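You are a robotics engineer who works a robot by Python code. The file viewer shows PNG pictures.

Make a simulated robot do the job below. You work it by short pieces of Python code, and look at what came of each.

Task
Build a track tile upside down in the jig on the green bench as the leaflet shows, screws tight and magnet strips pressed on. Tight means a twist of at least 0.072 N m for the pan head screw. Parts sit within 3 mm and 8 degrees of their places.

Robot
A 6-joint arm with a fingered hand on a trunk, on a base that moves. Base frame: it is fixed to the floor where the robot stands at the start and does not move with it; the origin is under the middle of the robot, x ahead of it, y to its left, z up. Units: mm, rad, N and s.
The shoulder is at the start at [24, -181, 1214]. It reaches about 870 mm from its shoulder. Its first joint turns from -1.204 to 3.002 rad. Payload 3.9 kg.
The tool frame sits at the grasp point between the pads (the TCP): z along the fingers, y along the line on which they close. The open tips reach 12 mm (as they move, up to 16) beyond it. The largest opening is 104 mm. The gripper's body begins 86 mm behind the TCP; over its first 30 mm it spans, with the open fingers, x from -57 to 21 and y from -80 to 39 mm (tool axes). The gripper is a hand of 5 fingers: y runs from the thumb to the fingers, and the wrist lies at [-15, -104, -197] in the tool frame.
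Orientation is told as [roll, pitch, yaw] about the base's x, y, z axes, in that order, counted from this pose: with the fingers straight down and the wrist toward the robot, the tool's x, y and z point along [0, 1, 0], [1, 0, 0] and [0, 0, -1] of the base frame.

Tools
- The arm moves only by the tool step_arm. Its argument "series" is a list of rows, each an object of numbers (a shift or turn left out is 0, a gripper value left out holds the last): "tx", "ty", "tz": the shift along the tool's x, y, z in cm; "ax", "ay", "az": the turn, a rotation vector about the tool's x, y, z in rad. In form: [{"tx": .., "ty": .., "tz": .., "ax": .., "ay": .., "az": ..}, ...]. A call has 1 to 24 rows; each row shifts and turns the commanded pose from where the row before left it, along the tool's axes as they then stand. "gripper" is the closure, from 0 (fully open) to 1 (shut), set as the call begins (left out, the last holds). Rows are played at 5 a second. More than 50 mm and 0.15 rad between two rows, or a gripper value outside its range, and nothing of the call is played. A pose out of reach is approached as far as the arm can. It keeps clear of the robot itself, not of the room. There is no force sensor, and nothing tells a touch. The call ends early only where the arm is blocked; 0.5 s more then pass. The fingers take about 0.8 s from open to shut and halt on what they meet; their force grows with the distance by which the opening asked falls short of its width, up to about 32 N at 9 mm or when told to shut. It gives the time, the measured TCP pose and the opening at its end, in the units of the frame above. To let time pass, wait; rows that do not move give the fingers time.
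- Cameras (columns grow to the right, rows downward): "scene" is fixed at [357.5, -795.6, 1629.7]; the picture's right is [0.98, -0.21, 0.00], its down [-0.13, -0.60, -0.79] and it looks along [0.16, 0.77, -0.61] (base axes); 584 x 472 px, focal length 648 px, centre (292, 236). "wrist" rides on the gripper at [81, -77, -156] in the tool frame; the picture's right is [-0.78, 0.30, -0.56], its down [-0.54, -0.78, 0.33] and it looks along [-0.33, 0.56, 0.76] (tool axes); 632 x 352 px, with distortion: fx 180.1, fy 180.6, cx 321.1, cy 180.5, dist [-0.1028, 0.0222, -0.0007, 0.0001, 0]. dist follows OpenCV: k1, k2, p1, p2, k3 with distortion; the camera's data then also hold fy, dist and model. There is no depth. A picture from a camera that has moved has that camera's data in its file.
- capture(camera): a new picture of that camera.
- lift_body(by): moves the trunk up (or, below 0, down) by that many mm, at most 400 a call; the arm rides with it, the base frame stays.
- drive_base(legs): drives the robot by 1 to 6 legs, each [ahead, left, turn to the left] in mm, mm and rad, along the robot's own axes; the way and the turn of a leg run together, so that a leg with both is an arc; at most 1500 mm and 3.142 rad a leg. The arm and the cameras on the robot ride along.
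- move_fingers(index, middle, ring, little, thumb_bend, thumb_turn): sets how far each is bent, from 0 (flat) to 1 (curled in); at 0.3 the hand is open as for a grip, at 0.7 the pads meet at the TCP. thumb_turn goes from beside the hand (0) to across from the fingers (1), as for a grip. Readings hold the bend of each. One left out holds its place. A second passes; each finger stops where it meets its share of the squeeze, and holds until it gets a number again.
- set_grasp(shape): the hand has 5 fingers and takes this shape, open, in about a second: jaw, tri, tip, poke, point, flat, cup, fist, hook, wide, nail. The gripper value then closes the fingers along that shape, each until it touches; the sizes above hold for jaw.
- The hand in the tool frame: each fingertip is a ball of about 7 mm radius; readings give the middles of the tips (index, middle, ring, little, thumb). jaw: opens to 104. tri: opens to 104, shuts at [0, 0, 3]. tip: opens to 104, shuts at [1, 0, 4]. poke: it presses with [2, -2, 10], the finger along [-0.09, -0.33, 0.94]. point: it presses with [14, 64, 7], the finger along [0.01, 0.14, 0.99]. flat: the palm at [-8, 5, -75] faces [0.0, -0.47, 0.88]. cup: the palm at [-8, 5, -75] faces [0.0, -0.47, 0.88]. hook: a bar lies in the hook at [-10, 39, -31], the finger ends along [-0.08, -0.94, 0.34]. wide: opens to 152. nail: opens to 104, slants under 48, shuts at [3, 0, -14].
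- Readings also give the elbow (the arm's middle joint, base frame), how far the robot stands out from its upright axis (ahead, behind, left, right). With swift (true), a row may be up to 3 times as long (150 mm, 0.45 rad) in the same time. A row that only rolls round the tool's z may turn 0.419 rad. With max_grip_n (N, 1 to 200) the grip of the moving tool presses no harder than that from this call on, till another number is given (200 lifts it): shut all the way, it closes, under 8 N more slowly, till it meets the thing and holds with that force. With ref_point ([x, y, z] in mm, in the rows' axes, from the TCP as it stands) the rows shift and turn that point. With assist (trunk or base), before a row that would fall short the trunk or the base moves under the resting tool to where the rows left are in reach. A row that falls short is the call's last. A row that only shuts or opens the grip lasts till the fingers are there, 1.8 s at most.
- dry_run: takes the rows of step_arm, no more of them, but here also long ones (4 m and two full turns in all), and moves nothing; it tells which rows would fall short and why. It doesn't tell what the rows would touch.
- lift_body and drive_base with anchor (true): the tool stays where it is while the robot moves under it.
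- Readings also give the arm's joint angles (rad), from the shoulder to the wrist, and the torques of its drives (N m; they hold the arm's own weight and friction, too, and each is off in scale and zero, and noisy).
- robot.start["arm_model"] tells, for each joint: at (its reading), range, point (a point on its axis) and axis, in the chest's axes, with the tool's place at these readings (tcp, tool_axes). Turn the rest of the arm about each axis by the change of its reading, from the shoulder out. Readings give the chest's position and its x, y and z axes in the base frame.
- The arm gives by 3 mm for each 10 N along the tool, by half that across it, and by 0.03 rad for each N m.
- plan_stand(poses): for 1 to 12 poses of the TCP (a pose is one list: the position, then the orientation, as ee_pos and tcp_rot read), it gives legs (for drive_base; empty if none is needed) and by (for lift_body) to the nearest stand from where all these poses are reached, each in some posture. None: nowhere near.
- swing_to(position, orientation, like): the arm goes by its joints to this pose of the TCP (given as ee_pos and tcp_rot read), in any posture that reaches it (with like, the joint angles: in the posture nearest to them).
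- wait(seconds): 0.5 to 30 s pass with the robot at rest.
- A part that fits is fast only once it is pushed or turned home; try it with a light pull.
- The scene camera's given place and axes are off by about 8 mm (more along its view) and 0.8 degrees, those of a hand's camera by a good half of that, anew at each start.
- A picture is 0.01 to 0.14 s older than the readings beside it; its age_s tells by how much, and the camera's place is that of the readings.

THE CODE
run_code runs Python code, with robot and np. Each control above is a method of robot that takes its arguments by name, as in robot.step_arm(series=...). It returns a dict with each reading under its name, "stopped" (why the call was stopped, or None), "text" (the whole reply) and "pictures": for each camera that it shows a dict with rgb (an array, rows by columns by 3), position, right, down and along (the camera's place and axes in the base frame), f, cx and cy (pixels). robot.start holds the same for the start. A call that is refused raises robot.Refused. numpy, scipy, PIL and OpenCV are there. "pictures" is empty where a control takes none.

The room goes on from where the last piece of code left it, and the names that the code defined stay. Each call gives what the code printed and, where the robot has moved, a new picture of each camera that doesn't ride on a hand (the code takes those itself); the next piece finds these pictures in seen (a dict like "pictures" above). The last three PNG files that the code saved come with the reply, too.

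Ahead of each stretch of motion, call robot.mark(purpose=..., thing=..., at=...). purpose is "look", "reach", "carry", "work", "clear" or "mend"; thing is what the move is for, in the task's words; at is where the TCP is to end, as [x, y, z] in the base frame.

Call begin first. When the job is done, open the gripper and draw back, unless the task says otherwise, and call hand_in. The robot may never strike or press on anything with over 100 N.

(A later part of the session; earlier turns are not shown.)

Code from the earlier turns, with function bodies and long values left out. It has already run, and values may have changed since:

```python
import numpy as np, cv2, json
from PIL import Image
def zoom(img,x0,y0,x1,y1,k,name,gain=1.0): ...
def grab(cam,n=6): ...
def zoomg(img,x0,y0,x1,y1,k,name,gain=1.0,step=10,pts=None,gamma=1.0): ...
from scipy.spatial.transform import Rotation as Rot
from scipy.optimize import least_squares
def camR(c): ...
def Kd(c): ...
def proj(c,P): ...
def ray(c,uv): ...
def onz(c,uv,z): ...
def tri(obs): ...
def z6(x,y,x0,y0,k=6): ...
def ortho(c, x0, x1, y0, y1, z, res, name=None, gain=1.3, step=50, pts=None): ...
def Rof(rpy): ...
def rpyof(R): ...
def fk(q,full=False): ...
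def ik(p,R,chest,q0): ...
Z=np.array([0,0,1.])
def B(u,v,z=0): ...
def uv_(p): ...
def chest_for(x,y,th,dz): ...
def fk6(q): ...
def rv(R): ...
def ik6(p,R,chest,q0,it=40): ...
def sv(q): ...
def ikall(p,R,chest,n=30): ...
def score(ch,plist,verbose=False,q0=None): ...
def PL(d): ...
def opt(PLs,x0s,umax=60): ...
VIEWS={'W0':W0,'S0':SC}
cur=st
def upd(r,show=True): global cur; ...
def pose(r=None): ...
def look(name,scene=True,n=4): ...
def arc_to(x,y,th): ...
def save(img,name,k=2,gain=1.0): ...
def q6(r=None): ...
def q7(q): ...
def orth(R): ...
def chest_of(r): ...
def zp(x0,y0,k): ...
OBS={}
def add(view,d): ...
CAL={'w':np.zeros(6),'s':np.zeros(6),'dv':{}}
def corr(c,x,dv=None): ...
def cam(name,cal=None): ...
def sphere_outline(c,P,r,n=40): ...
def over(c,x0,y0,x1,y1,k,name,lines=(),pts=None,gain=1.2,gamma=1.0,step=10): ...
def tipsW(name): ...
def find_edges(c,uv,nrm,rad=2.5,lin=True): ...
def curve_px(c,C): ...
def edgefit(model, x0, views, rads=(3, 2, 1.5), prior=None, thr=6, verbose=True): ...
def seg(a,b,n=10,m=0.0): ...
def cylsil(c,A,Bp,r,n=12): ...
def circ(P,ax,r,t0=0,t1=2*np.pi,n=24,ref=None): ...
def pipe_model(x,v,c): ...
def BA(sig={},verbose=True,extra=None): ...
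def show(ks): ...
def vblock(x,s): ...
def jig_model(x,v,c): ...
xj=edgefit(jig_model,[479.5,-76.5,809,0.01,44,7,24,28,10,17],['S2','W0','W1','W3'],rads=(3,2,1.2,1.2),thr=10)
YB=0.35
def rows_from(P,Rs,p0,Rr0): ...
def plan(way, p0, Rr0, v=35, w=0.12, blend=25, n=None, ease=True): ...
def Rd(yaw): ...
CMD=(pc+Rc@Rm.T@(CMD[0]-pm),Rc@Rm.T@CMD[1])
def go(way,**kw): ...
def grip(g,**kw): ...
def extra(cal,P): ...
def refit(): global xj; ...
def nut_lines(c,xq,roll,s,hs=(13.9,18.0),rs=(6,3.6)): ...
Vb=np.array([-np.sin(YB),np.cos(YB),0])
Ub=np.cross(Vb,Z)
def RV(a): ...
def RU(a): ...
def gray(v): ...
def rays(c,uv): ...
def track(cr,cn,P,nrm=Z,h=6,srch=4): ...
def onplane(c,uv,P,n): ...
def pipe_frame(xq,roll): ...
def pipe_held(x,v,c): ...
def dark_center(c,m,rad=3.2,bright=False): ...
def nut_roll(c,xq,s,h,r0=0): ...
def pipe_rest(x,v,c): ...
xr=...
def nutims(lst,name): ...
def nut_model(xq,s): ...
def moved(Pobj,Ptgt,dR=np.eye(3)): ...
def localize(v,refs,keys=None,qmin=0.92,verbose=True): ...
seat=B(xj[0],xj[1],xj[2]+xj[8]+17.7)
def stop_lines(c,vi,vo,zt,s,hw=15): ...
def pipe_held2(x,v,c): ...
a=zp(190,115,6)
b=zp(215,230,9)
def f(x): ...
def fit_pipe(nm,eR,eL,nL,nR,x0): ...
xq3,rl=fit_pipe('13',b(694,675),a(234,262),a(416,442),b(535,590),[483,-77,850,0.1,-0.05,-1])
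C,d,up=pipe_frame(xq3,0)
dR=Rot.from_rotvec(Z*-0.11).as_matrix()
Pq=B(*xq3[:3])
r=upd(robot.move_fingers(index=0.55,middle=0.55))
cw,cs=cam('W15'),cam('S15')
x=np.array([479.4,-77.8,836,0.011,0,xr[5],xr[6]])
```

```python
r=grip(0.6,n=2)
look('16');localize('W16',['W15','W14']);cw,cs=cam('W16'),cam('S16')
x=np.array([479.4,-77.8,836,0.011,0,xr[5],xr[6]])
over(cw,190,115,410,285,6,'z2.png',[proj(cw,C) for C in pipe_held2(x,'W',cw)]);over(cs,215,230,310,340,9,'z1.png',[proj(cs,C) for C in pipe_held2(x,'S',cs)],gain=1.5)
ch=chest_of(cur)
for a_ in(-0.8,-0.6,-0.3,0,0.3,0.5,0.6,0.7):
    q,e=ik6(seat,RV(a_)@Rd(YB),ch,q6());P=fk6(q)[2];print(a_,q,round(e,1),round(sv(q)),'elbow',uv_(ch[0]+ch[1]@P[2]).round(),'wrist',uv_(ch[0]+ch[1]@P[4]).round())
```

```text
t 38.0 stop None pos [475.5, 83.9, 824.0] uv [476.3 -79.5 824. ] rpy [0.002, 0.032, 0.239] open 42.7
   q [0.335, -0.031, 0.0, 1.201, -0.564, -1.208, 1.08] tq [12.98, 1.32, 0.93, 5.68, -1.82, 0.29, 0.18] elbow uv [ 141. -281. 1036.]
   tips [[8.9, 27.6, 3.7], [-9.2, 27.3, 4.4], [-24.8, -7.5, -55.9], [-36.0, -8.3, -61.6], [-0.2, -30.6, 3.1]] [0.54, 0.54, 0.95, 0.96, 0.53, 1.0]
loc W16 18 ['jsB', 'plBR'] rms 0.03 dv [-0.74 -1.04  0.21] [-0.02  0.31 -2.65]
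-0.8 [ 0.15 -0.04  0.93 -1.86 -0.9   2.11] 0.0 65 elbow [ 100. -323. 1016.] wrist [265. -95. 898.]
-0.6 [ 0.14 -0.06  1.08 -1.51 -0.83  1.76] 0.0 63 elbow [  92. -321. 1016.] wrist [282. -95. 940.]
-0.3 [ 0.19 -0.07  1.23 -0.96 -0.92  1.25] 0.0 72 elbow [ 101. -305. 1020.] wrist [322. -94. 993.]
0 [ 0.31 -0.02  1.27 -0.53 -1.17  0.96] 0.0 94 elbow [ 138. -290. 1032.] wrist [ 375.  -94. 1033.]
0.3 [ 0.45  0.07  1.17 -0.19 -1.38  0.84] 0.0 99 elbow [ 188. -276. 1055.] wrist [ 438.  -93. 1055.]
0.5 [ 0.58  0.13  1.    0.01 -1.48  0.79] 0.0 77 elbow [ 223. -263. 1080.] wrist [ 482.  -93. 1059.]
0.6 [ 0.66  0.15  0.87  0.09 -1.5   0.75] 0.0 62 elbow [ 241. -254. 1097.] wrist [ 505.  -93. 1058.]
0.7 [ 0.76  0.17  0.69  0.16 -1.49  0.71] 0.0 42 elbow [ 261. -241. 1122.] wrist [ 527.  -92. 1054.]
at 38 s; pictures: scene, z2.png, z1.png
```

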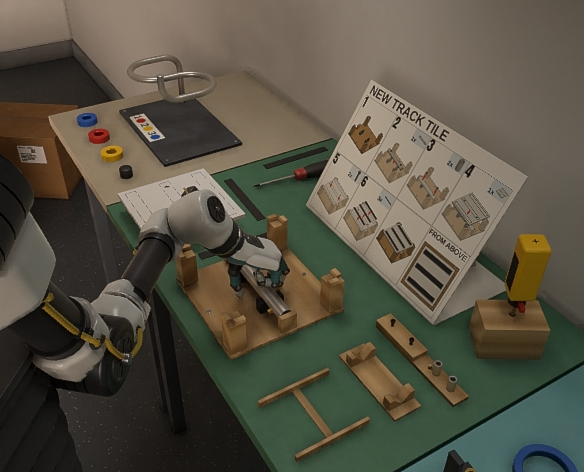

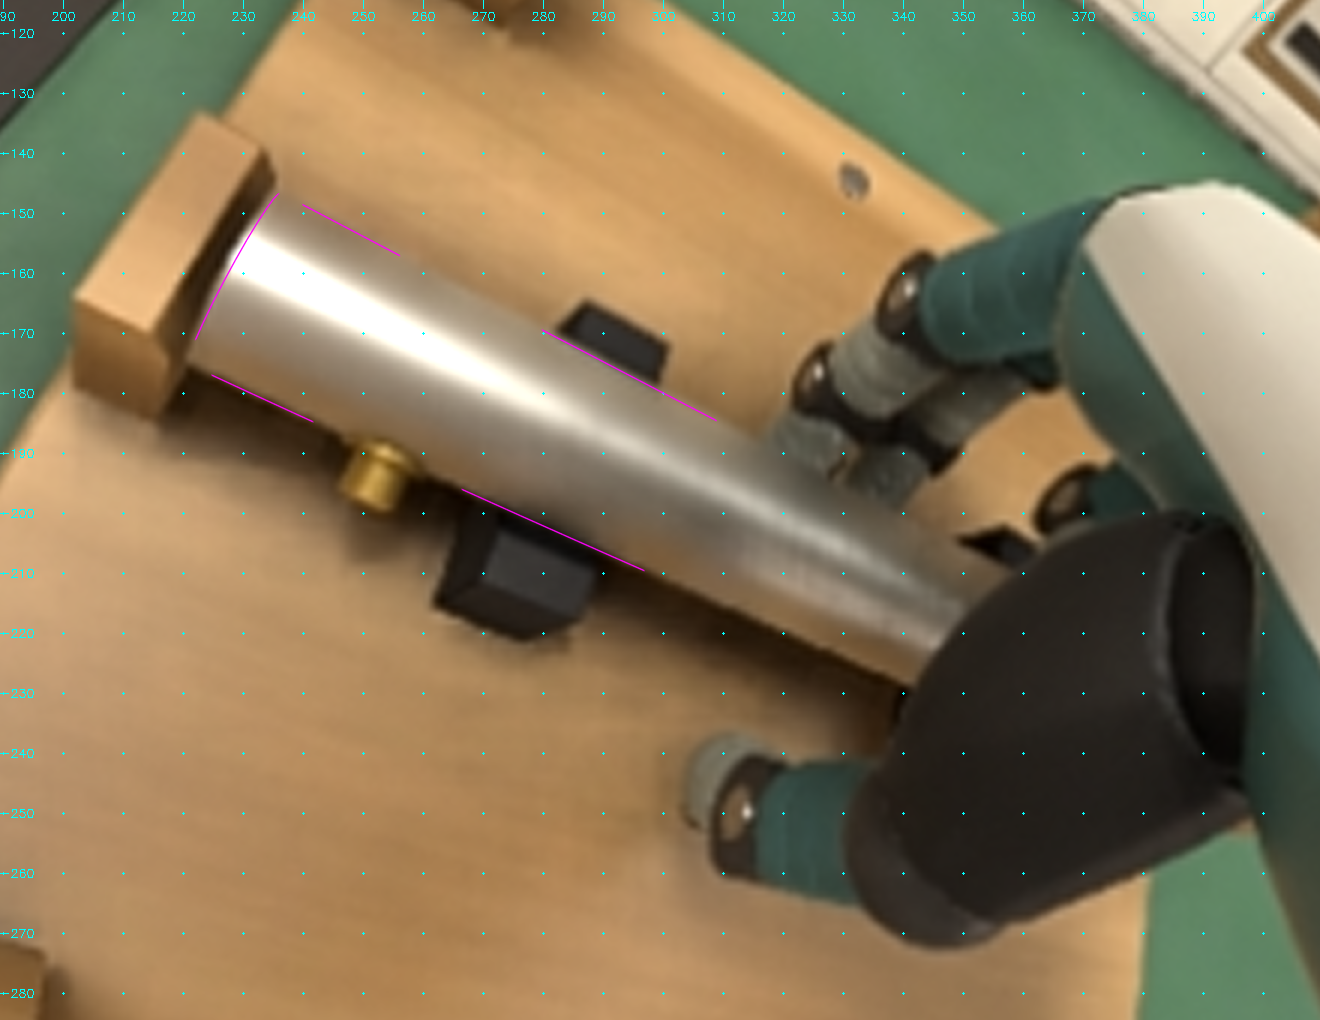

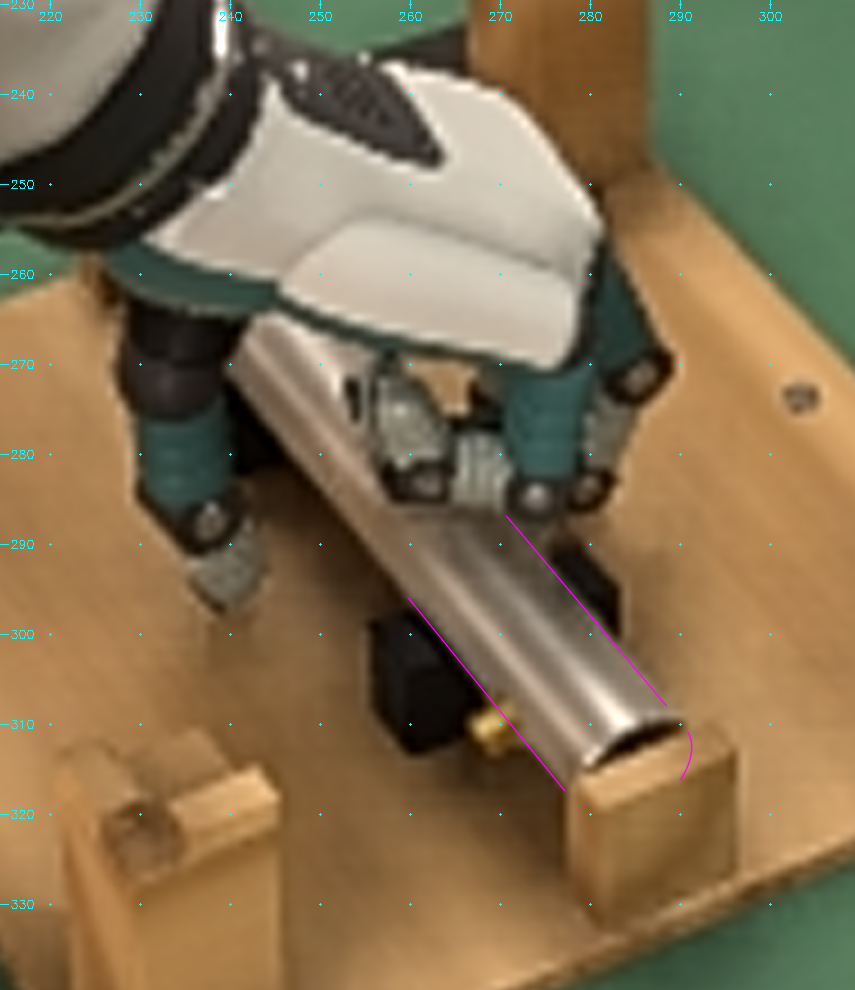

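```python
xs=edgefit(pipe_held2,[479.4,-77.8,836,0.011,0,xr[5],xr[6]],['W16','S16'],rads=(1.2,1.0),thr=4,prior=[5,5,.5,.05,.005,.1,.3]);print(xs.round(3).tolist())
def roll_from(c,uv,xq,s=1,h=19.3,r0=0):
    def f(x):
        C,d,up=pipe_frame(xq,x[0]);return proj(c,C+s*71*d+up*h)[0]-uv
    o=least_squares(f,[r0]);return o.x,o.fun
print(roll_from(cw,zp(190,115,6)(373,502),xs,r0=-1.8),roll_from(cs,zp(215,230,9)(480,738),xs,-1,r0=-1.8))
def tilt_pose(a,dz=0,zt=-1.0,du=0,dv=0):
    R=RV(a)@Rd(YB);return (seat+Z*dz+Ub*du+Vb*dv-R@np.array([0,0.5,zt]),R)
r=go([(tilt_pose(0.0,0)[0],RV(-0.05)@Rd(YB-0.04))],n=2,ease=False,gripper=0.62,show=False)
r=go([tilt_pose(-0.5)],n=7,hold=1,gripper=0.67);print(r['fingertips'])
look('17');localize('W17',['W16','W14','W6']);cw,cs=cam('W17'),cam('S17')
over(cw,190,115,410,285,6,'z2.png',[proj(cw,C) for C in pipe_held2(xs,'W',cw)]);over(cs,160,230,310,340,8,'z1.png',gain=1.5)
p,R=pose();print(R.T@(seat-p))
```

```text
W16 ['0.05(6)', '0.08(6)', '-0.01(14)', '-0.02(14)', '0.01(10)']
S16 ['-0.01(19)', '0.09(19)', '-0.02(5)']
[479.823, -77.302, 835.846, 0.013, 0.001, 12.789, 198.337]
(array([-1.67]), array([-0.69, -0.95])) (array([-1.91]), array([ 0.07, -0.04]))
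t 40.9 stop None pos [476.9, 85.5, 836.4] uv [478.1 -78.4 836.4] rpy [0.0, -0.499, 0.351] open 34.4
   q [0.143, -0.077, 0.0, 1.154, -1.319, -0.838, 1.562] tq [10.3, 0.01, 1.1, 5.7, -1.34, -0.05, 0.12] elbow uv [  89. -316. 1017.]
   err uvz [-1.4 -0.6  1.6] rot mrad [-0.  1.  1.]
[[8.9, 24.2, 3.6], [-9.3, 23.5, 3.8], [-24.5, -6.9, -55.3], [-36.5, -8.4, -62.1], [-0.4, -24.7, 2.8]]
loc W17 21 ['jsB'] rms 0.05 dv [ 1.21 -0.12  1.21] [-1.22 -0.63 -0.32]
[0.62 0.94 1.04]
at 41 s; pictures: scene, z2.png, z1.png
```

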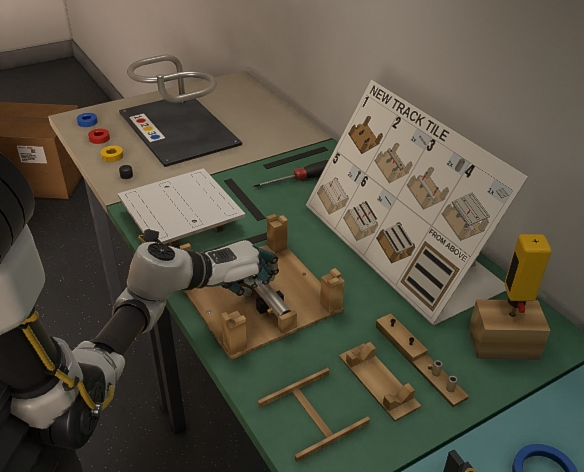

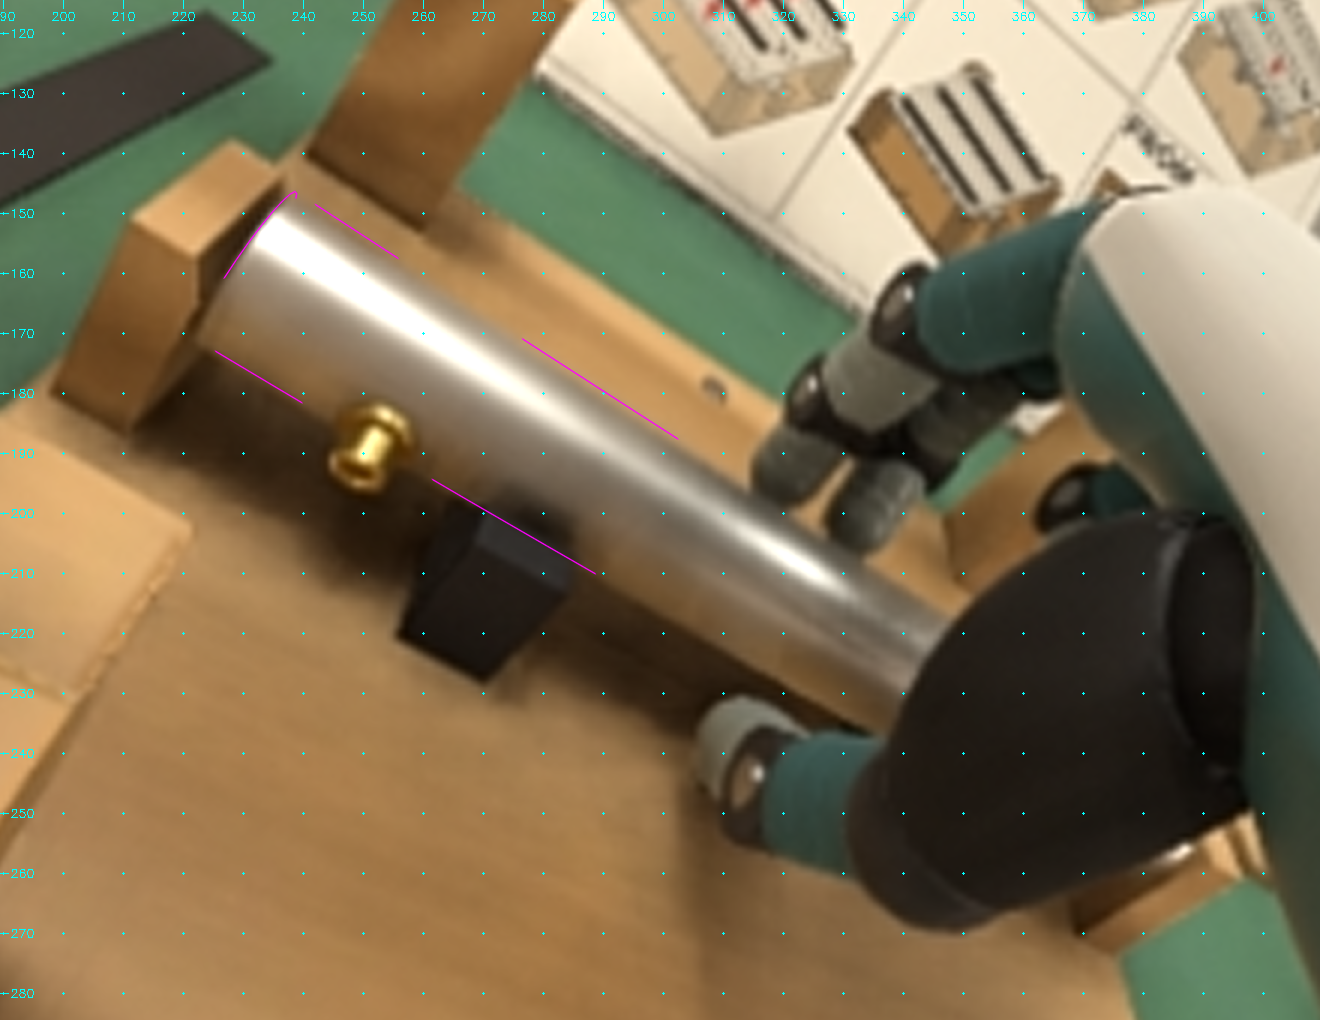

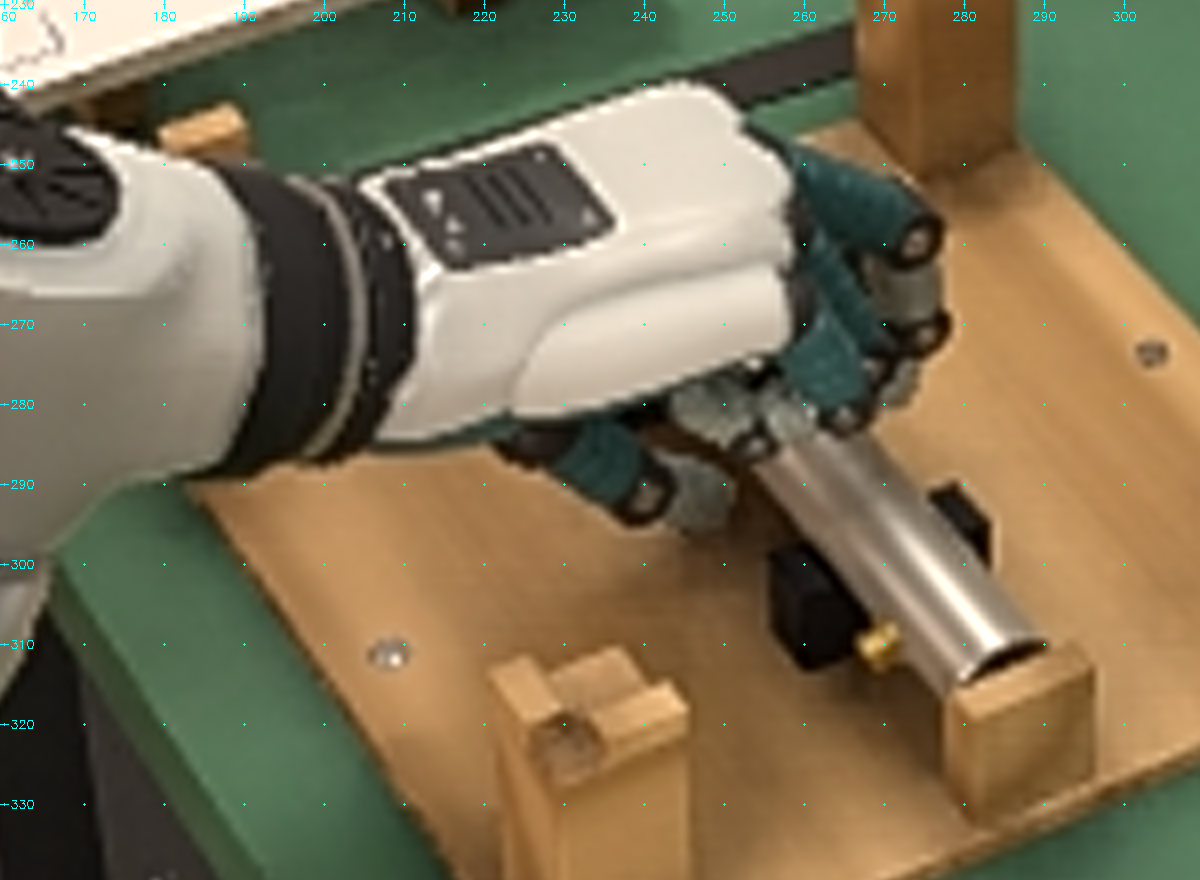

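```python
a6=zp(150,60,5);a=zp(190,115,6);a10=zp(190,110,6)
add('W6',{'vLflb':a6(504,799),'sAfl':a6(459,171),'sAfr':a6(515,216),'stLfl':a6(286,573),'stLbl':a6(384,461)})
add('W10',{'vLflb':a10(388,637),'stLfl':a10(115,371),'stLbl':a10(233,224)})
add('W11',{'vLflb':a(403,603),'stLfl':a(110,282),'stLbl':a(241,131)})
add('W14',{'vLflb':a(431,604),'stLfl':a(75,292),'stLbl':a(203,106)})
add('W17',{'vLflb':a(394,637),'sAfl':a(205,7),'sAfr':a(275,62),'stLfl':a(131,216),'stLbl':a(232,139),'postFL_in':a(195,526)})
sd=BA(extra=extra);refit();show(['jsF','jsB','vLflb','sAfl','sAfr','stLfl','postFL_in','spL','spR','scrL','scrR'])
xs=edgefit(pipe_held2,[479.4,-77.8,835.5,0.011,0,xr[5],xr[6]],['W16','S16','W17'],rads=(1.5,1.0),thr=4,prior=[5,5,5,.05,.005,.1,.3]);print(xs.round(3).tolist())
def tcp_true(v):
    c=cam(v);Rc=camR(c);R=Rc@HE_R.T;return c['position']-R@HE_p,R
Wn=[k for k in VIEWS if k[0]=='W']
def calc_he():
    global HE_p,HE_R
    Wn=[k for k in VIEWS if k[0]=='W']
    p=np.mean([VIEWS[k]['tcp'][1].T@(VIEWS[k]['position']-VIEWS[k]['tcp'][0]) for k in Wn],0);R=orth(np.mean([VIEWS[k]['tcp'][1].T@camR(VIEWS[k]) for k in Wn],0))
    HE_p=p+R@CAL['w'][:3];HE_R=R@Rot.from_rotvec(CAL['w'][3:]).as_matrix();print('nominal',p,'cal',HE_p)
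calc_he()
for v in ['W5','W7','W10','W11','W14','W16','W17']: print(v,uv_(tcp_true(v)[0]),uv_(VIEWS[v]['tcp'][0]))
p,R=tcp_true('W17');print(R.T@(B(*xs[:3])-p))
```

```text
w [-1.61 -0.7   6.  ] [-4.08  1.16  3.18] sd [0.56 0.44 0.59] [1.02 0.7  0.72]
s [ 2.68 -7.26 11.1 ] [ -6.88  -3.09 -19.4 ] sd [0.89 0.97 0.93] [0.85 0.85 0.95]
S 63 rms 0.18 [('postFL_in', array([-0.1,  1.2]))] 
W0 29 rms 0.15 [] [-0.12 -0.19  0.22  0.86  0.03 -0.24]
W1 38 rms 0.17 [] [ 0.1  -0.28 -0.5  -2.22 -1.31 -0.56]
W10 26 rms 0.08 [] [ 0.5   0.04 -0.73  0.12  2.09 -0.95]
W11 27 rms 0.08 [] [-0.54 -0.52 -0.56 -0.67 -0.23 -0.62]
W12 24 rms 0.03 [] [ 0.14  0.09 -0.18 -0.39 -0.17  0.38]
W13 24 rms 0.03 [] [ 0.12  0.11 -0.16 -0.35 -0.19  0.65]
W14 21 rms 0.05 [] [-0.54  0.23  0.28  0.42  0.21  0.04]
W15 18 rms 0.04 [] [-0.21 -0.78  0.08  0.27  0.17 -1.85]
W16 18 rms 0.04 [] [-0.17 -0.75  0.09  0.22  0.16 -2.03]
W17 26 rms 0.09 [] [ 0.73  0.33  0.49 -0.51 -0.7   0.51]
W2 20 rms 0.23 [] [ 0.29  0.17 -0.09 -0.02 -1.5   0.38]
W3 32 rms 0.1 [] [ 0.25 -0.15  0.38 -0.42 -0.59 -0.42]
W4 19 rms 0.12 [] [0.21 0.89 0.29 0.36 0.17 1.41]
W5 14 rms 0.13 [] [-0.4  -0.27  0.4   1.65 -0.68 -0.26]
W6 31 rms 0.2 [('postFL_in', array([-1.2, -0.2]))] [-0.05  1.57  0.41  1.62 -0.26  2.1 ]
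W7 12 rms 0.11 [] [-0.46 -0.19 -0.13 -0.17 -0.39  0.85]
jig [480.287, -77.699, 809.18, 0.01, 44.803, 7.981, 23.878, 23.359, 7.055, 15.933]
jsF [384.6  53.  807.7] [380.3 -78.3 807.7] [0.45 0.52 0.69]
jsB [572.6 122.4 807.7] [580.6 -75.6 807.7] [0.43 0.45 0.67]
vLflb [438.3 129.1 807. ] [456.2 -24.5 807. ] [0.48 0.46 0.81]
sAfl [545.7 277.2 802.3] [606.9  79.4 802.3] [1.19 0.97 1.17]
sAfr [553.3 258.9 800.2] [608.   59.6 800.2] [1.17 0.86 1.13]
stLfl [426.3 187.8 841.3] [464.5  34.9 841.3] [0.46 0.49 0.73]
postFL_in [373.2 136.3 870.7] [397.3   4.1 870.7] [0.47 0.48 0.68]
spL [ 733.4 -153.1  832.6] [ 640.3 -388.9  832.6] [0.51 0.54 0.73]
spR [ 744.6 -187.3  832.6] [ 639.5 -424.9  832.6] [0.51 0.52 0.72]
scrL [693.  -46.7 828.8] [ 637.7 -275.1  828.8] [0.49 0.49 0.71]
scrR [709.9 -93.5 828.7] [ 638.1 -324.9  828.7] [0.5  0.48 0.7 ]
W16 ['-0.12(6)', '0.17(6)', '-0.13(14)', '0.07(14)', '0.13(10)']
S16 ['-0.03(19)', '0.13(19)', '-0.40(5)']
W17 ['0.10(6)', 'nan(0)', '0.19(13)', '-0.32(9)', '-0.35(6)']
[480.778, -76.991, 833.468, 0.01, -0.004, 12.749, 198.086]
nominal [  81.97  -78.26 -155.88] cal [  81.59  -74.86 -150.65]
W5 [ 551.23 -350.06  836.24] [ 550.49 -350.02  835.6 ]
W7 [ 555.35 -353.34  830.04] [ 556.21 -353.63  830.2 ]
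W10 [479.76 -76.71 858.35] [479.85 -78.31 858.6 ]
W11 [479.75 -77.89 838.34] [479.29 -78.11 838.9 ]
W14 [476.48 -78.74 822.41] [476.94 -78.76 822.6 ]
W16 [476.58 -78.59 823.32] [476.26 -79.48 824.  ]
W17 [477.92 -79.55 836.04] [478.11 -78.43 836.4 ]
[2.53 1.3  3.63]
at 41 s; pictures: none, as the robot has not moved
```

```python
TIPOBS=[('S0',4,(167.6,437.2),2),('S0',2,(343.3,443),2),('S5',4,(371.7,372.4),1),('W5',4,(315.8,227.5),2),('S4',4,(362.8,363.2),1)]
for v in('S','W1'): OBS['postFL_in'].pop(v)
sd=BA(extra=extra,verbose=False);refit();calc_he();print(CAL['w'])
xs=edgefit(pipe_held2,xs,['W16','S16','W17'],rads=(1.2,1.0),thr=4,prior=[5,5,5,.05,.005,.1,.3],verbose=False);print(xs.round(3).tolist())
seat=B(xj[0]*.5+xs[0]*.5,xj[1],xs[2]);p,R=tcp_true('W17');print(uv_(seat),R.T@(seat-p),'bias',uv_(p-CMD[0]))
def tilt_pose(a,dz=0,zt=0.5,du=0,dv=0):
    R=RV(a)@Rd(YB);return (seat+Z*dz+Ub*du+Vb*dv-R@np.array([0,0.5,zt]),R)
r=go([tilt_pose(-0.5,dz=-0.7,du=0.7)],n=1,hold=1)
r=grip(1.0,max_grip_n=10)
look('18',False)
r=go([tilt_pose(-0.4,dz=2,du=0.3),tilt_pose(0.0,dz=3),tilt_pose(0.45,dz=3)],w=0.1,hold=1,blend=1);print(r['fingertips'])
look('19');localize('W19',['W10','W11','W6']);cw,cs=cam('W19'),cam('S19')
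x=xs.copy();x[2]+=3
over(cw,190,115,410,285,6,'z2.png',[proj(cw,C) for C in pipe_held2(x,'W',cw)]);over(cs,190,210,330,340,8,'z1.png',[proj(cs,C) for C in pipe_held2(x,'S',cs)],gain=1.5)
```

```text
jig [480.11, -77.94, 808.959, 0.01, 44.858, 7.979, 23.873, 23.317, 7.001, 15.921]
nominal [  81.97  -78.26 -155.88] cal [  81.25  -75.06 -150.33]
[-1.58 -0.25  6.24 -0.    0.    0.  ]
[481.067, -77.133, 832.228, 0.015, 0.005, 12.785, 198.023]
[480.59 -77.94 832.23] [1.65 0.74 4.68] bias [-1.75 -1.82  1.16]
t 41.4 stop None pos [478.2, 87.8, 833.0] uv [480.1 -76.7 833. ] rpy [0.0, -0.495, 0.35] open 34.4
   q [0.15, -0.072, 0.0, 1.131, -1.326, -0.834, 1.581] tq [10.29, 0.11, 1.05, 5.96, -1.41, 0.0, 0.07] elbow uv [  89. -318. 1014.]
   err uvz [-0.5  1.2  1.3] rot mrad [-0.  5. -0.]
t 43.7 stop None pos [478.2, 88.0, 832.6] uv [480.2 -76.5 832.6] rpy [0.0, -0.495, 0.35] open 17.6
   q [0.15, -0.072, 0.0, 1.131, -1.328, -0.834, 1.581] tq [11.32, -0.32, 0.82, 6.14, -1.81, -0.04, 0.2] elbow uv [  89. -318. 1014.]
   tips [[8.7, 18.1, 3.9], [-8.0, 19.3, 4.2], [-25.3, -6.9, -64.0], [-36.4, -6.5, -69.1], [0.6, -14.7, 3.3]] [0.61, 0.61, 1.0, 1.0, 0.65, 1.0]
t 46.6 stop None pos [479.3, 87.0, 835.8] uv [480.9 -77.8 835.8] rpy [-0.003, 0.452, 0.35] open 17.7
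   q [0.543, 0.108, 0.0, 1.066, -0.051, -1.475, 0.799] tq [16.11, 4.65, 1.02, 6.01, -1.25, 0.32, 0.14] elbow uv [ 211. -265. 1071.]
   err uvz [ 0.5  0.1 -0.1] rot mrad [-2.7  2.   1.3]
[[8.7, 18.1, 3.9], [-9.3, 17.8, 3.2], [-25.1, -4.2, -65.4], [-37.4, -6.3, -70.9], [0.5, -13.3, 2.7]]
loc W19 18 ['jsB', 'plBR', 'vLflb', 'sAfl', 'sAfr', 'stLfl', 'stLbl'] rms 0.07 dv [ 0.06 -0.37 -0.76] [-0.23  0.11  0.15]
at 47 s; pictures: scene, z2.png, z1.png
```

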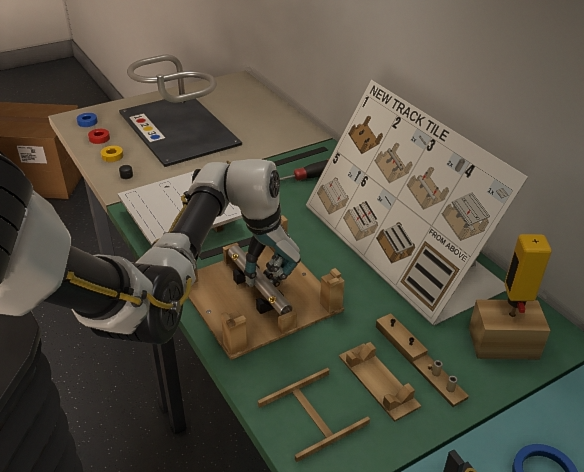

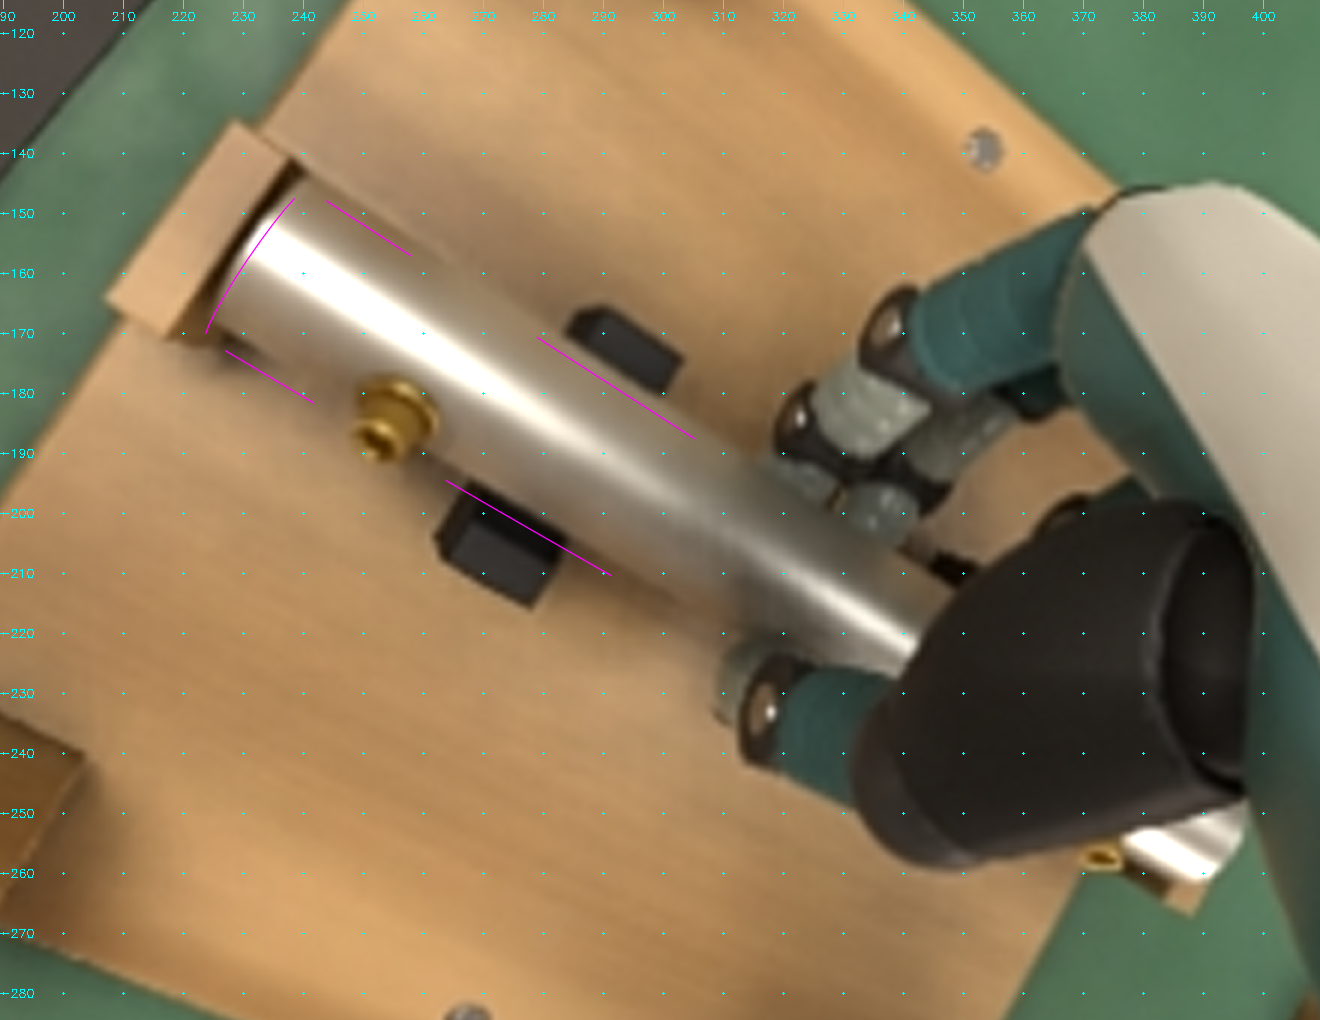

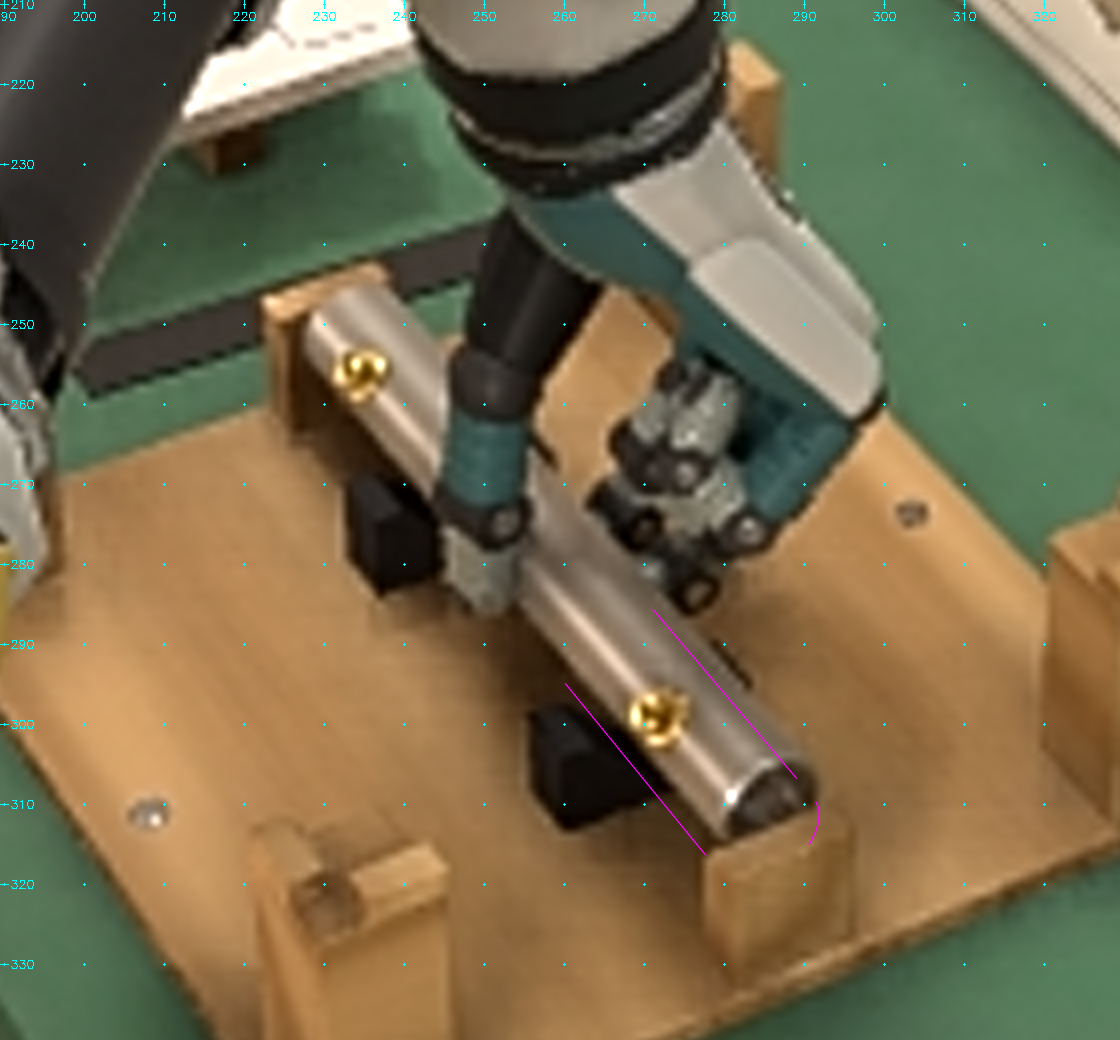

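```python
sd=BA(extra=extra,verbose=False);refit();calc_he();print(CAL['w'])
b=zp(190,210,8)
def pipe_held3(x,v,c):
    C,d,up=pipe_frame(x,0);r=x[5];L=x[6]
    if v[0]=='W': return cylsil(c,C+d*96,C+d*82,r,6)+cylsil(c,C+d*60,C+d*30,r,14)+[circ(C+d*L/2,d,r,-1.2,0.9,10,Z)]
    return cylsil(c,C-d*30,C-d*92,r,20)+cylsil(c,C+d*95,C+d*45,r,12)+[circ(C-d*L/2,d,r,-0.5,1.5,10,Z)]
xq4,rl=fit_pipe('19',b(773,800),a(258,255),a(374,440),b(653,713),[480,-77,840,0.0,-0.02,-0.8])
xq4=edgefit(pipe_held3,xq4,['W19','S19'],rads=(1.2,1.0),thr=3,prior=[5,5,5,.05,.05,.1,.3]);print(xq4.round(3).tolist())
p,R=tcp_true('W19');print(uv_(p),R.T@(B(*xq4[:3])-p))
cw,cs=cam('W19'),cam('S19')
over(cw,190,115,410,285,6,'z2.png',[proj(cw,C) for C in pipe_held3(xq4,'W',cw)]);over(cs,210,230,310,330,9,'z1.png',[proj(cs,C) for C in pipe_held3(xq4,'S',cs)],gain=1.5)
```

```text
jig [480.33, -77.892, 809.012, 0.01, 44.865, 7.983, 23.889, 23.342, 6.988, 15.912]
nominal [  81.83  -78.29 -155.89] cal [  81.08  -74.86 -150.47]
[-1.43 -0.46  6.28 -0.    0.    0.  ]
[483.18 -76.13 836.56   0.02  -0.06  -0.82] [ 0.41  0.56  0.2  -0.08 -0.25  0.11 -0.26 -0.56]
W19 ['-0.15(4)', '-0.08(6)', '-0.01(14)', '0.10(14)', '-0.05(10)']
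S19 ['-0.09(19)', '0.05(20)', '-0.16(10)']
[482.895, -76.408, 839.371, 0.005, -0.046, 12.686, 197.931]
roll [-0.88 70.18]
W19 ['0.15(4)', '0.07(6)', '-0.09(14)', '-0.02(14)', '0.02(10)']
S19 ['0.04(19)', '0.14(20)', '-0.07(11)', '0.01(10)', '-0.26(10)']
[483.319, -76.534, 838.369, 0.012, -0.032, 12.714, 198.172]
[480.23 -77.65 836.18] [ 1.07  1.83 -3.33]
at 47 s; pictures: z2.png, z1.png
```

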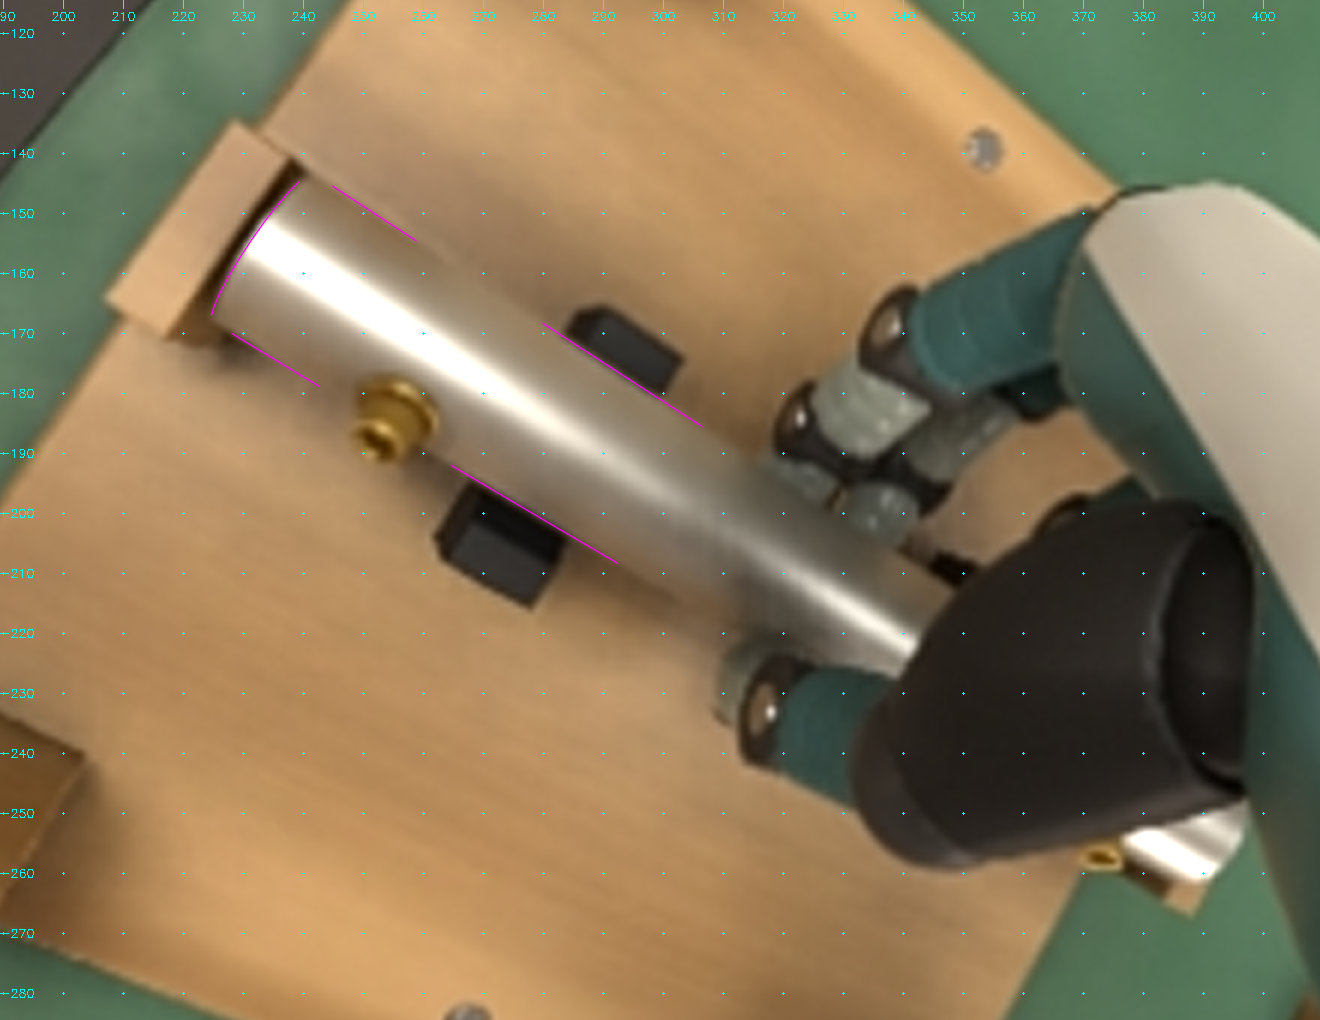

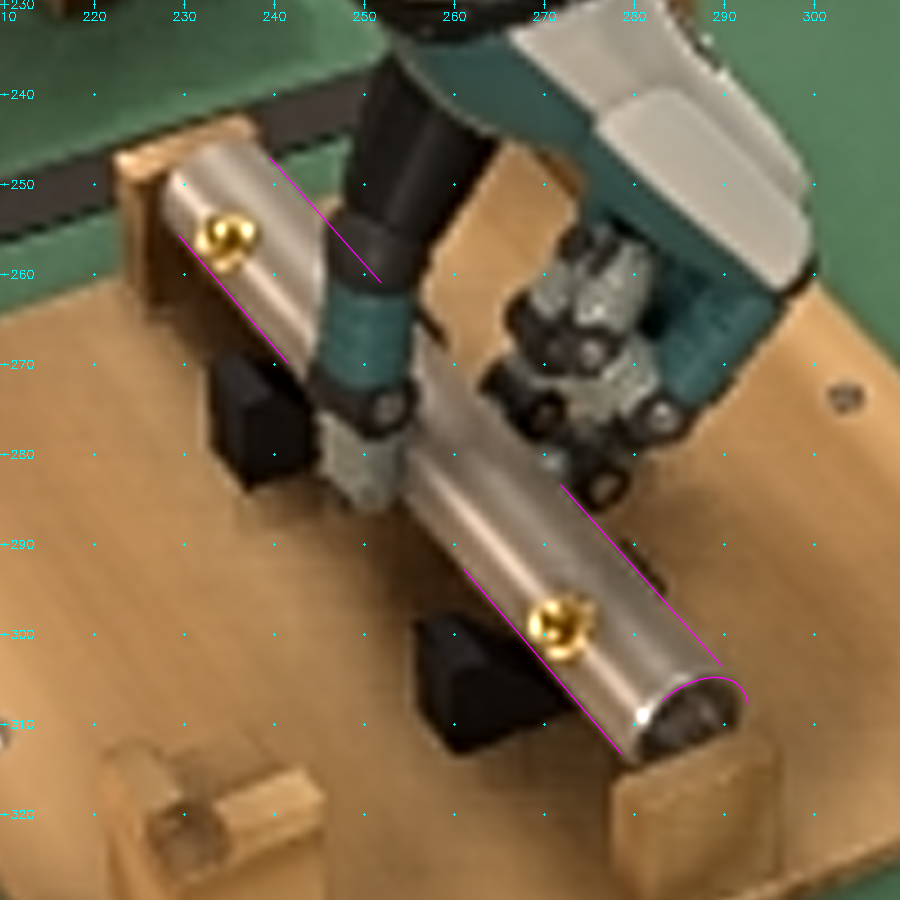

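```python
seat=B(480.3,-77.6,833.6)
r=go([(CMD[0]+B(-2.8,-0.5,-4.0),RU(0.015)@CMD[1])],n=2,hold=1,ease=False)
look('20')
r=grip(0.67)
look('21')
r=go([tilt_pose(0.3,zt=1.5,dz=0.5),tilt_pose(-0.5,zt=2,dz=-1.2,du=0.9,dv=-0.5)],w=0.14,hold=1,blend=1)
look('22')
ims=[]
for nm in('20','21','22'):
    localize('W'+nm,['W19','W10'] if nm!='22' else ['W17','W6']);cw=cam('W'+nm)
    x=np.r_[uv_(seat),0.01,0,xr[5],xr[6]];rl=nut_roll(cw,x,1,19.3,-0.88);print(nm,rl)
    ims.append(over(cw,200,130,360,240,4.5,None,[proj(cw,C) for C in pipe_held2(x,'W',cw)]+nut_lines(cw,x,rl[0][0],1,hs=(14.2,19.3),rs=(6,3.7))))
Image.fromarray(np.concatenate(ims,0)).save('z1.png')
p,R=tcp_true('W22');print(uv_(p),R.T@(seat-p))
```

```text
t 47.7 stop None pos [476.5, 83.6, 831.8] uv [477.1 -80.1 831.8] rpy [0.014, 0.454, 0.359] open 17.7
   q [0.524, 0.112, 0.0, 1.084, -0.033, -1.463, 0.801] tq [15.13, 4.45, 1.05, 5.71, -1.73, 0.01, 0.13] elbow uv [ 214. -271. 1068.]
   err uvz [-0.5 -1.7 -0.1] rot mrad [-2.5  4.   2.9]
t 49.6 stop None pos [476.6, 83.2, 831.3] uv [477.1 -80.5 831.3] rpy [0.014, 0.454, 0.359] open 34.8
   q [0.524, 0.112, 0.0, 1.082, -0.033, -1.461, 0.801] tq [14.74, 4.47, 0.88, 5.36, -1.4, 0.23, 0.18] elbow uv [ 210. -271. 1068.]
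   tips [[9.4, 25.0, 4.4], [-9.2, 23.0, 3.5], [-25.0, -6.6, -55.4], [-36.0, -7.5, -61.9], [0.2, -24.9, 2.6]] [0.56, 0.57, 0.95, 0.96, 0.56, 1.0]
t 51.8 stop None pos [478.7, 86.8, 834.1] uv [480.2 -77.8 834.1] rpy [0.003, -0.498, 0.347] open 35.0
   q [0.148, -0.075, 0.0, 1.14, -1.326, -0.836, 1.58] tq [9.79, 0.25, 0.84, 5.5, -1.36, 0.06, 0.18] elbow uv [  90. -318. 1014.]
   err uvz [0.4 0.3 0.2] rot mrad [ 2.6  2.  -1.6]
loc W20 18 ['jsB', 'plBR', 'vLflb', 'sAfl', 'sAfr', 'stLfl', 'stLbl'] rms 0.06 dv [ 0.07  0.78 -0.47] [-0.65  0.23  2.09]
20 (array([-0.81, 70.97]), array([252.79, 187.76]))
loc W21 18 ['jsB', 'plBR', 'vLflb', 'sAfl', 'sAfr', 'stLfl', 'stLbl'] rms 0.06 dv [-0.04  0.84 -0.53] [-0.1  -0.09  2.01]
21 (array([-0.91, 70.61]), array([251.9, 188.9]))
loc W22 27 ['jsB', 'postFL_in', 'vLflb', 'sAfl', 'sAfr', 'stLfl', 'stLbl'] rms 0.05 dv [-1.25  0.36 -0.65] [ 0.17 -2.48 -0.44]
22 (array([-1.01, 69.12]), array([262.4 , 179.02]))
[478.79 -78.61 834.14] [1.   1.07 1.21]
at 52 s; pictures: scene, z1.png
```

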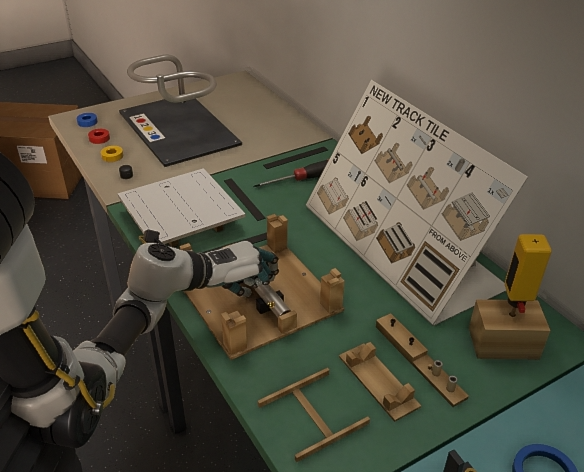

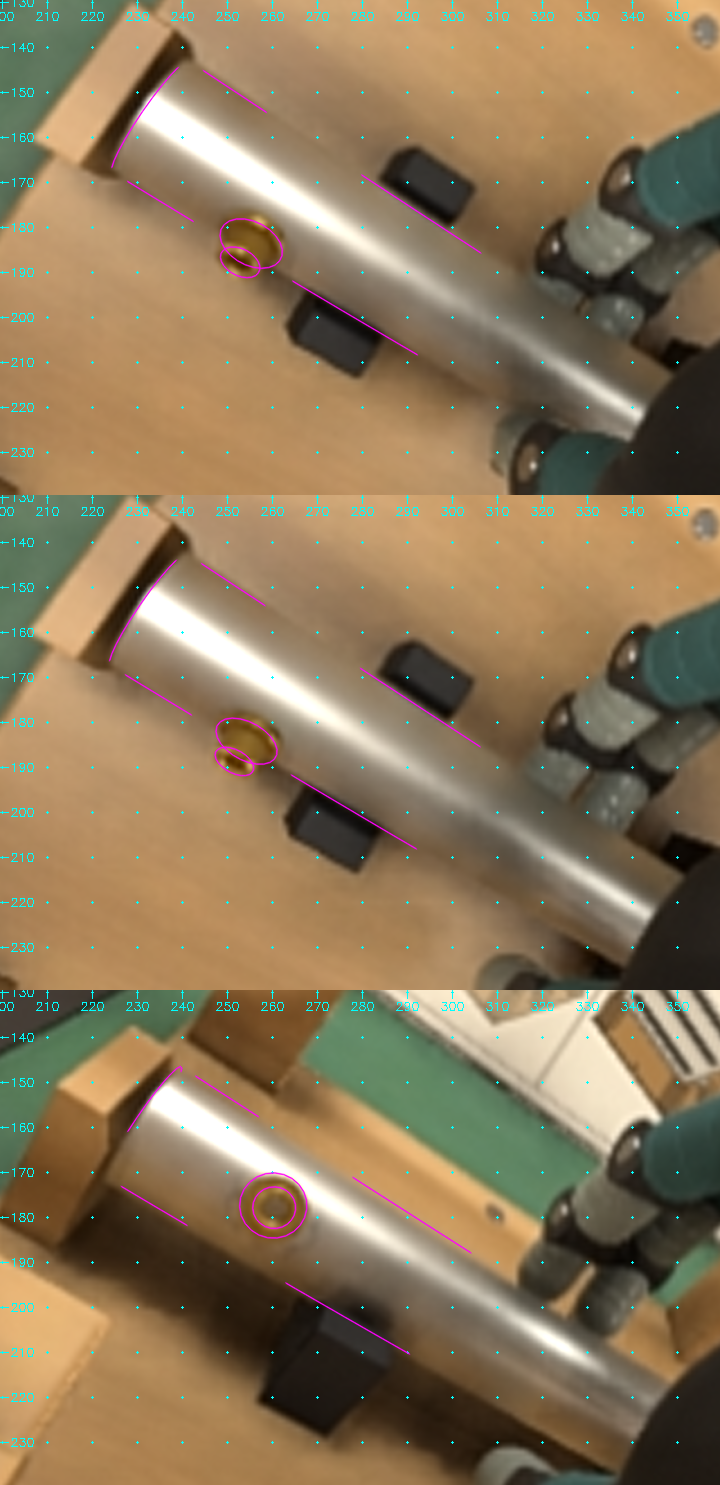

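```python
r=grip(1.0,max_grip_n=8)
r=go([tilt_pose(-0.4,zt=1.8,dz=1.0,du=0.5),tilt_pose(0.0,zt=1.5,dz=2,du=-0.5),tilt_pose(0.42,zt=1.0,dz=1.5,du=-1.2)],w=0.1,hold=1,blend=1);print(r['fingertips'])
look('23');localize('W23',['W19','W10']);cw,cs=cam('W23'),cam('S23')
xq5=edgefit(pipe_held3,np.r_[uv_(seat)+[0.5,0,2],0.01,0,xr[5],xr[6]],['W23','S23'],rads=(2,1.2,1.0),thr=3,prior=[5,5,5,.05,.05,.1,.3]);print(xq5.round(3).tolist())
rl=nut_roll(cw,xq5,1,19.3,0);print(rl)
over(cw,190,115,410,285,6,'z2.png',[proj(cw,C) for C in pipe_held3(xq5,'W',cw)]);over(cs,210,230,310,330,9,'z1.png',[proj(cs,C) for C in pipe_held3(xq5,'S',cs)],gain=1.5)
nutims([('W23',xq5,0,1),('S23',xq5,0.0,1),('S23',xq5,0,-1)],'z3.png')
```

```text
t 53.2 stop None pos [479.2, 86.7, 834.0] uv [480.7 -78.1 834. ] rpy [0.001, -0.499, 0.346] open 23.5
   q [0.148, -0.073, 0.0, 1.14, -1.325, -0.836, 1.576] tq [10.18, -0.47, 0.89, 5.32, -1.36, -0.01, 0.16] elbow uv [  91. -316. 1016.]
   tips [[9.4, 18.7, 4.1], [-8.6, 19.3, 3.5], [-25.1, -6.5, -56.7], [-36.6, -8.4, -63.1], [0.6, -17.6, 1.5]] [0.61, 0.61, 0.96, 0.97, 0.61, 1.0]
t 55.9 stop None pos [477.4, 86.2, 837.1] uv [478.8 -77.9 837.1] rpy [0.002, 0.421, 0.349] open 22.6
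   q [0.517, 0.099, 0.0, 1.103, -0.077, -1.461, 0.813] tq [13.84, 1.64, 0.87, 4.88, -0.49, -0.44, 0.14] elbow uv [ 205. -272. 1068.]
   err uvz [-0.2 -0.3  0.9] rot mrad [ 1.8  1.  -1.8]
[[8.0, 19.2, 3.8], [-7.9, 19.8, 3.9], [-24.8, -5.3, -65.0], [-36.9, -6.3, -72.0], [0.0, -16.2, 2.2]]
loc W23 18 ['jsB', 'plBR', 'vLflb', 'sAfl', 'sAfr', 'stLfl', 'stLbl'] rms 0.06 dv [0.43 0.99 0.62] [1.78 0.36 0.04]
W23 ['0.05(4)', '0.08(6)', '-0.08(14)', '-0.05(14)', '0.02(10)']
S23 ['-0.08(20)', '0.08(19)', '-0.03(12)', '-0.22(9)', '-0.05(10)']
[480.056, -76.848, 833.989, 0.032, 0.024, 12.768, 198.57]
(array([ 0.05, 72.7 ]), array([260.  , 176.23]))
at 56 s; pictures: scene, z2.png, z1.png, z3.png
```

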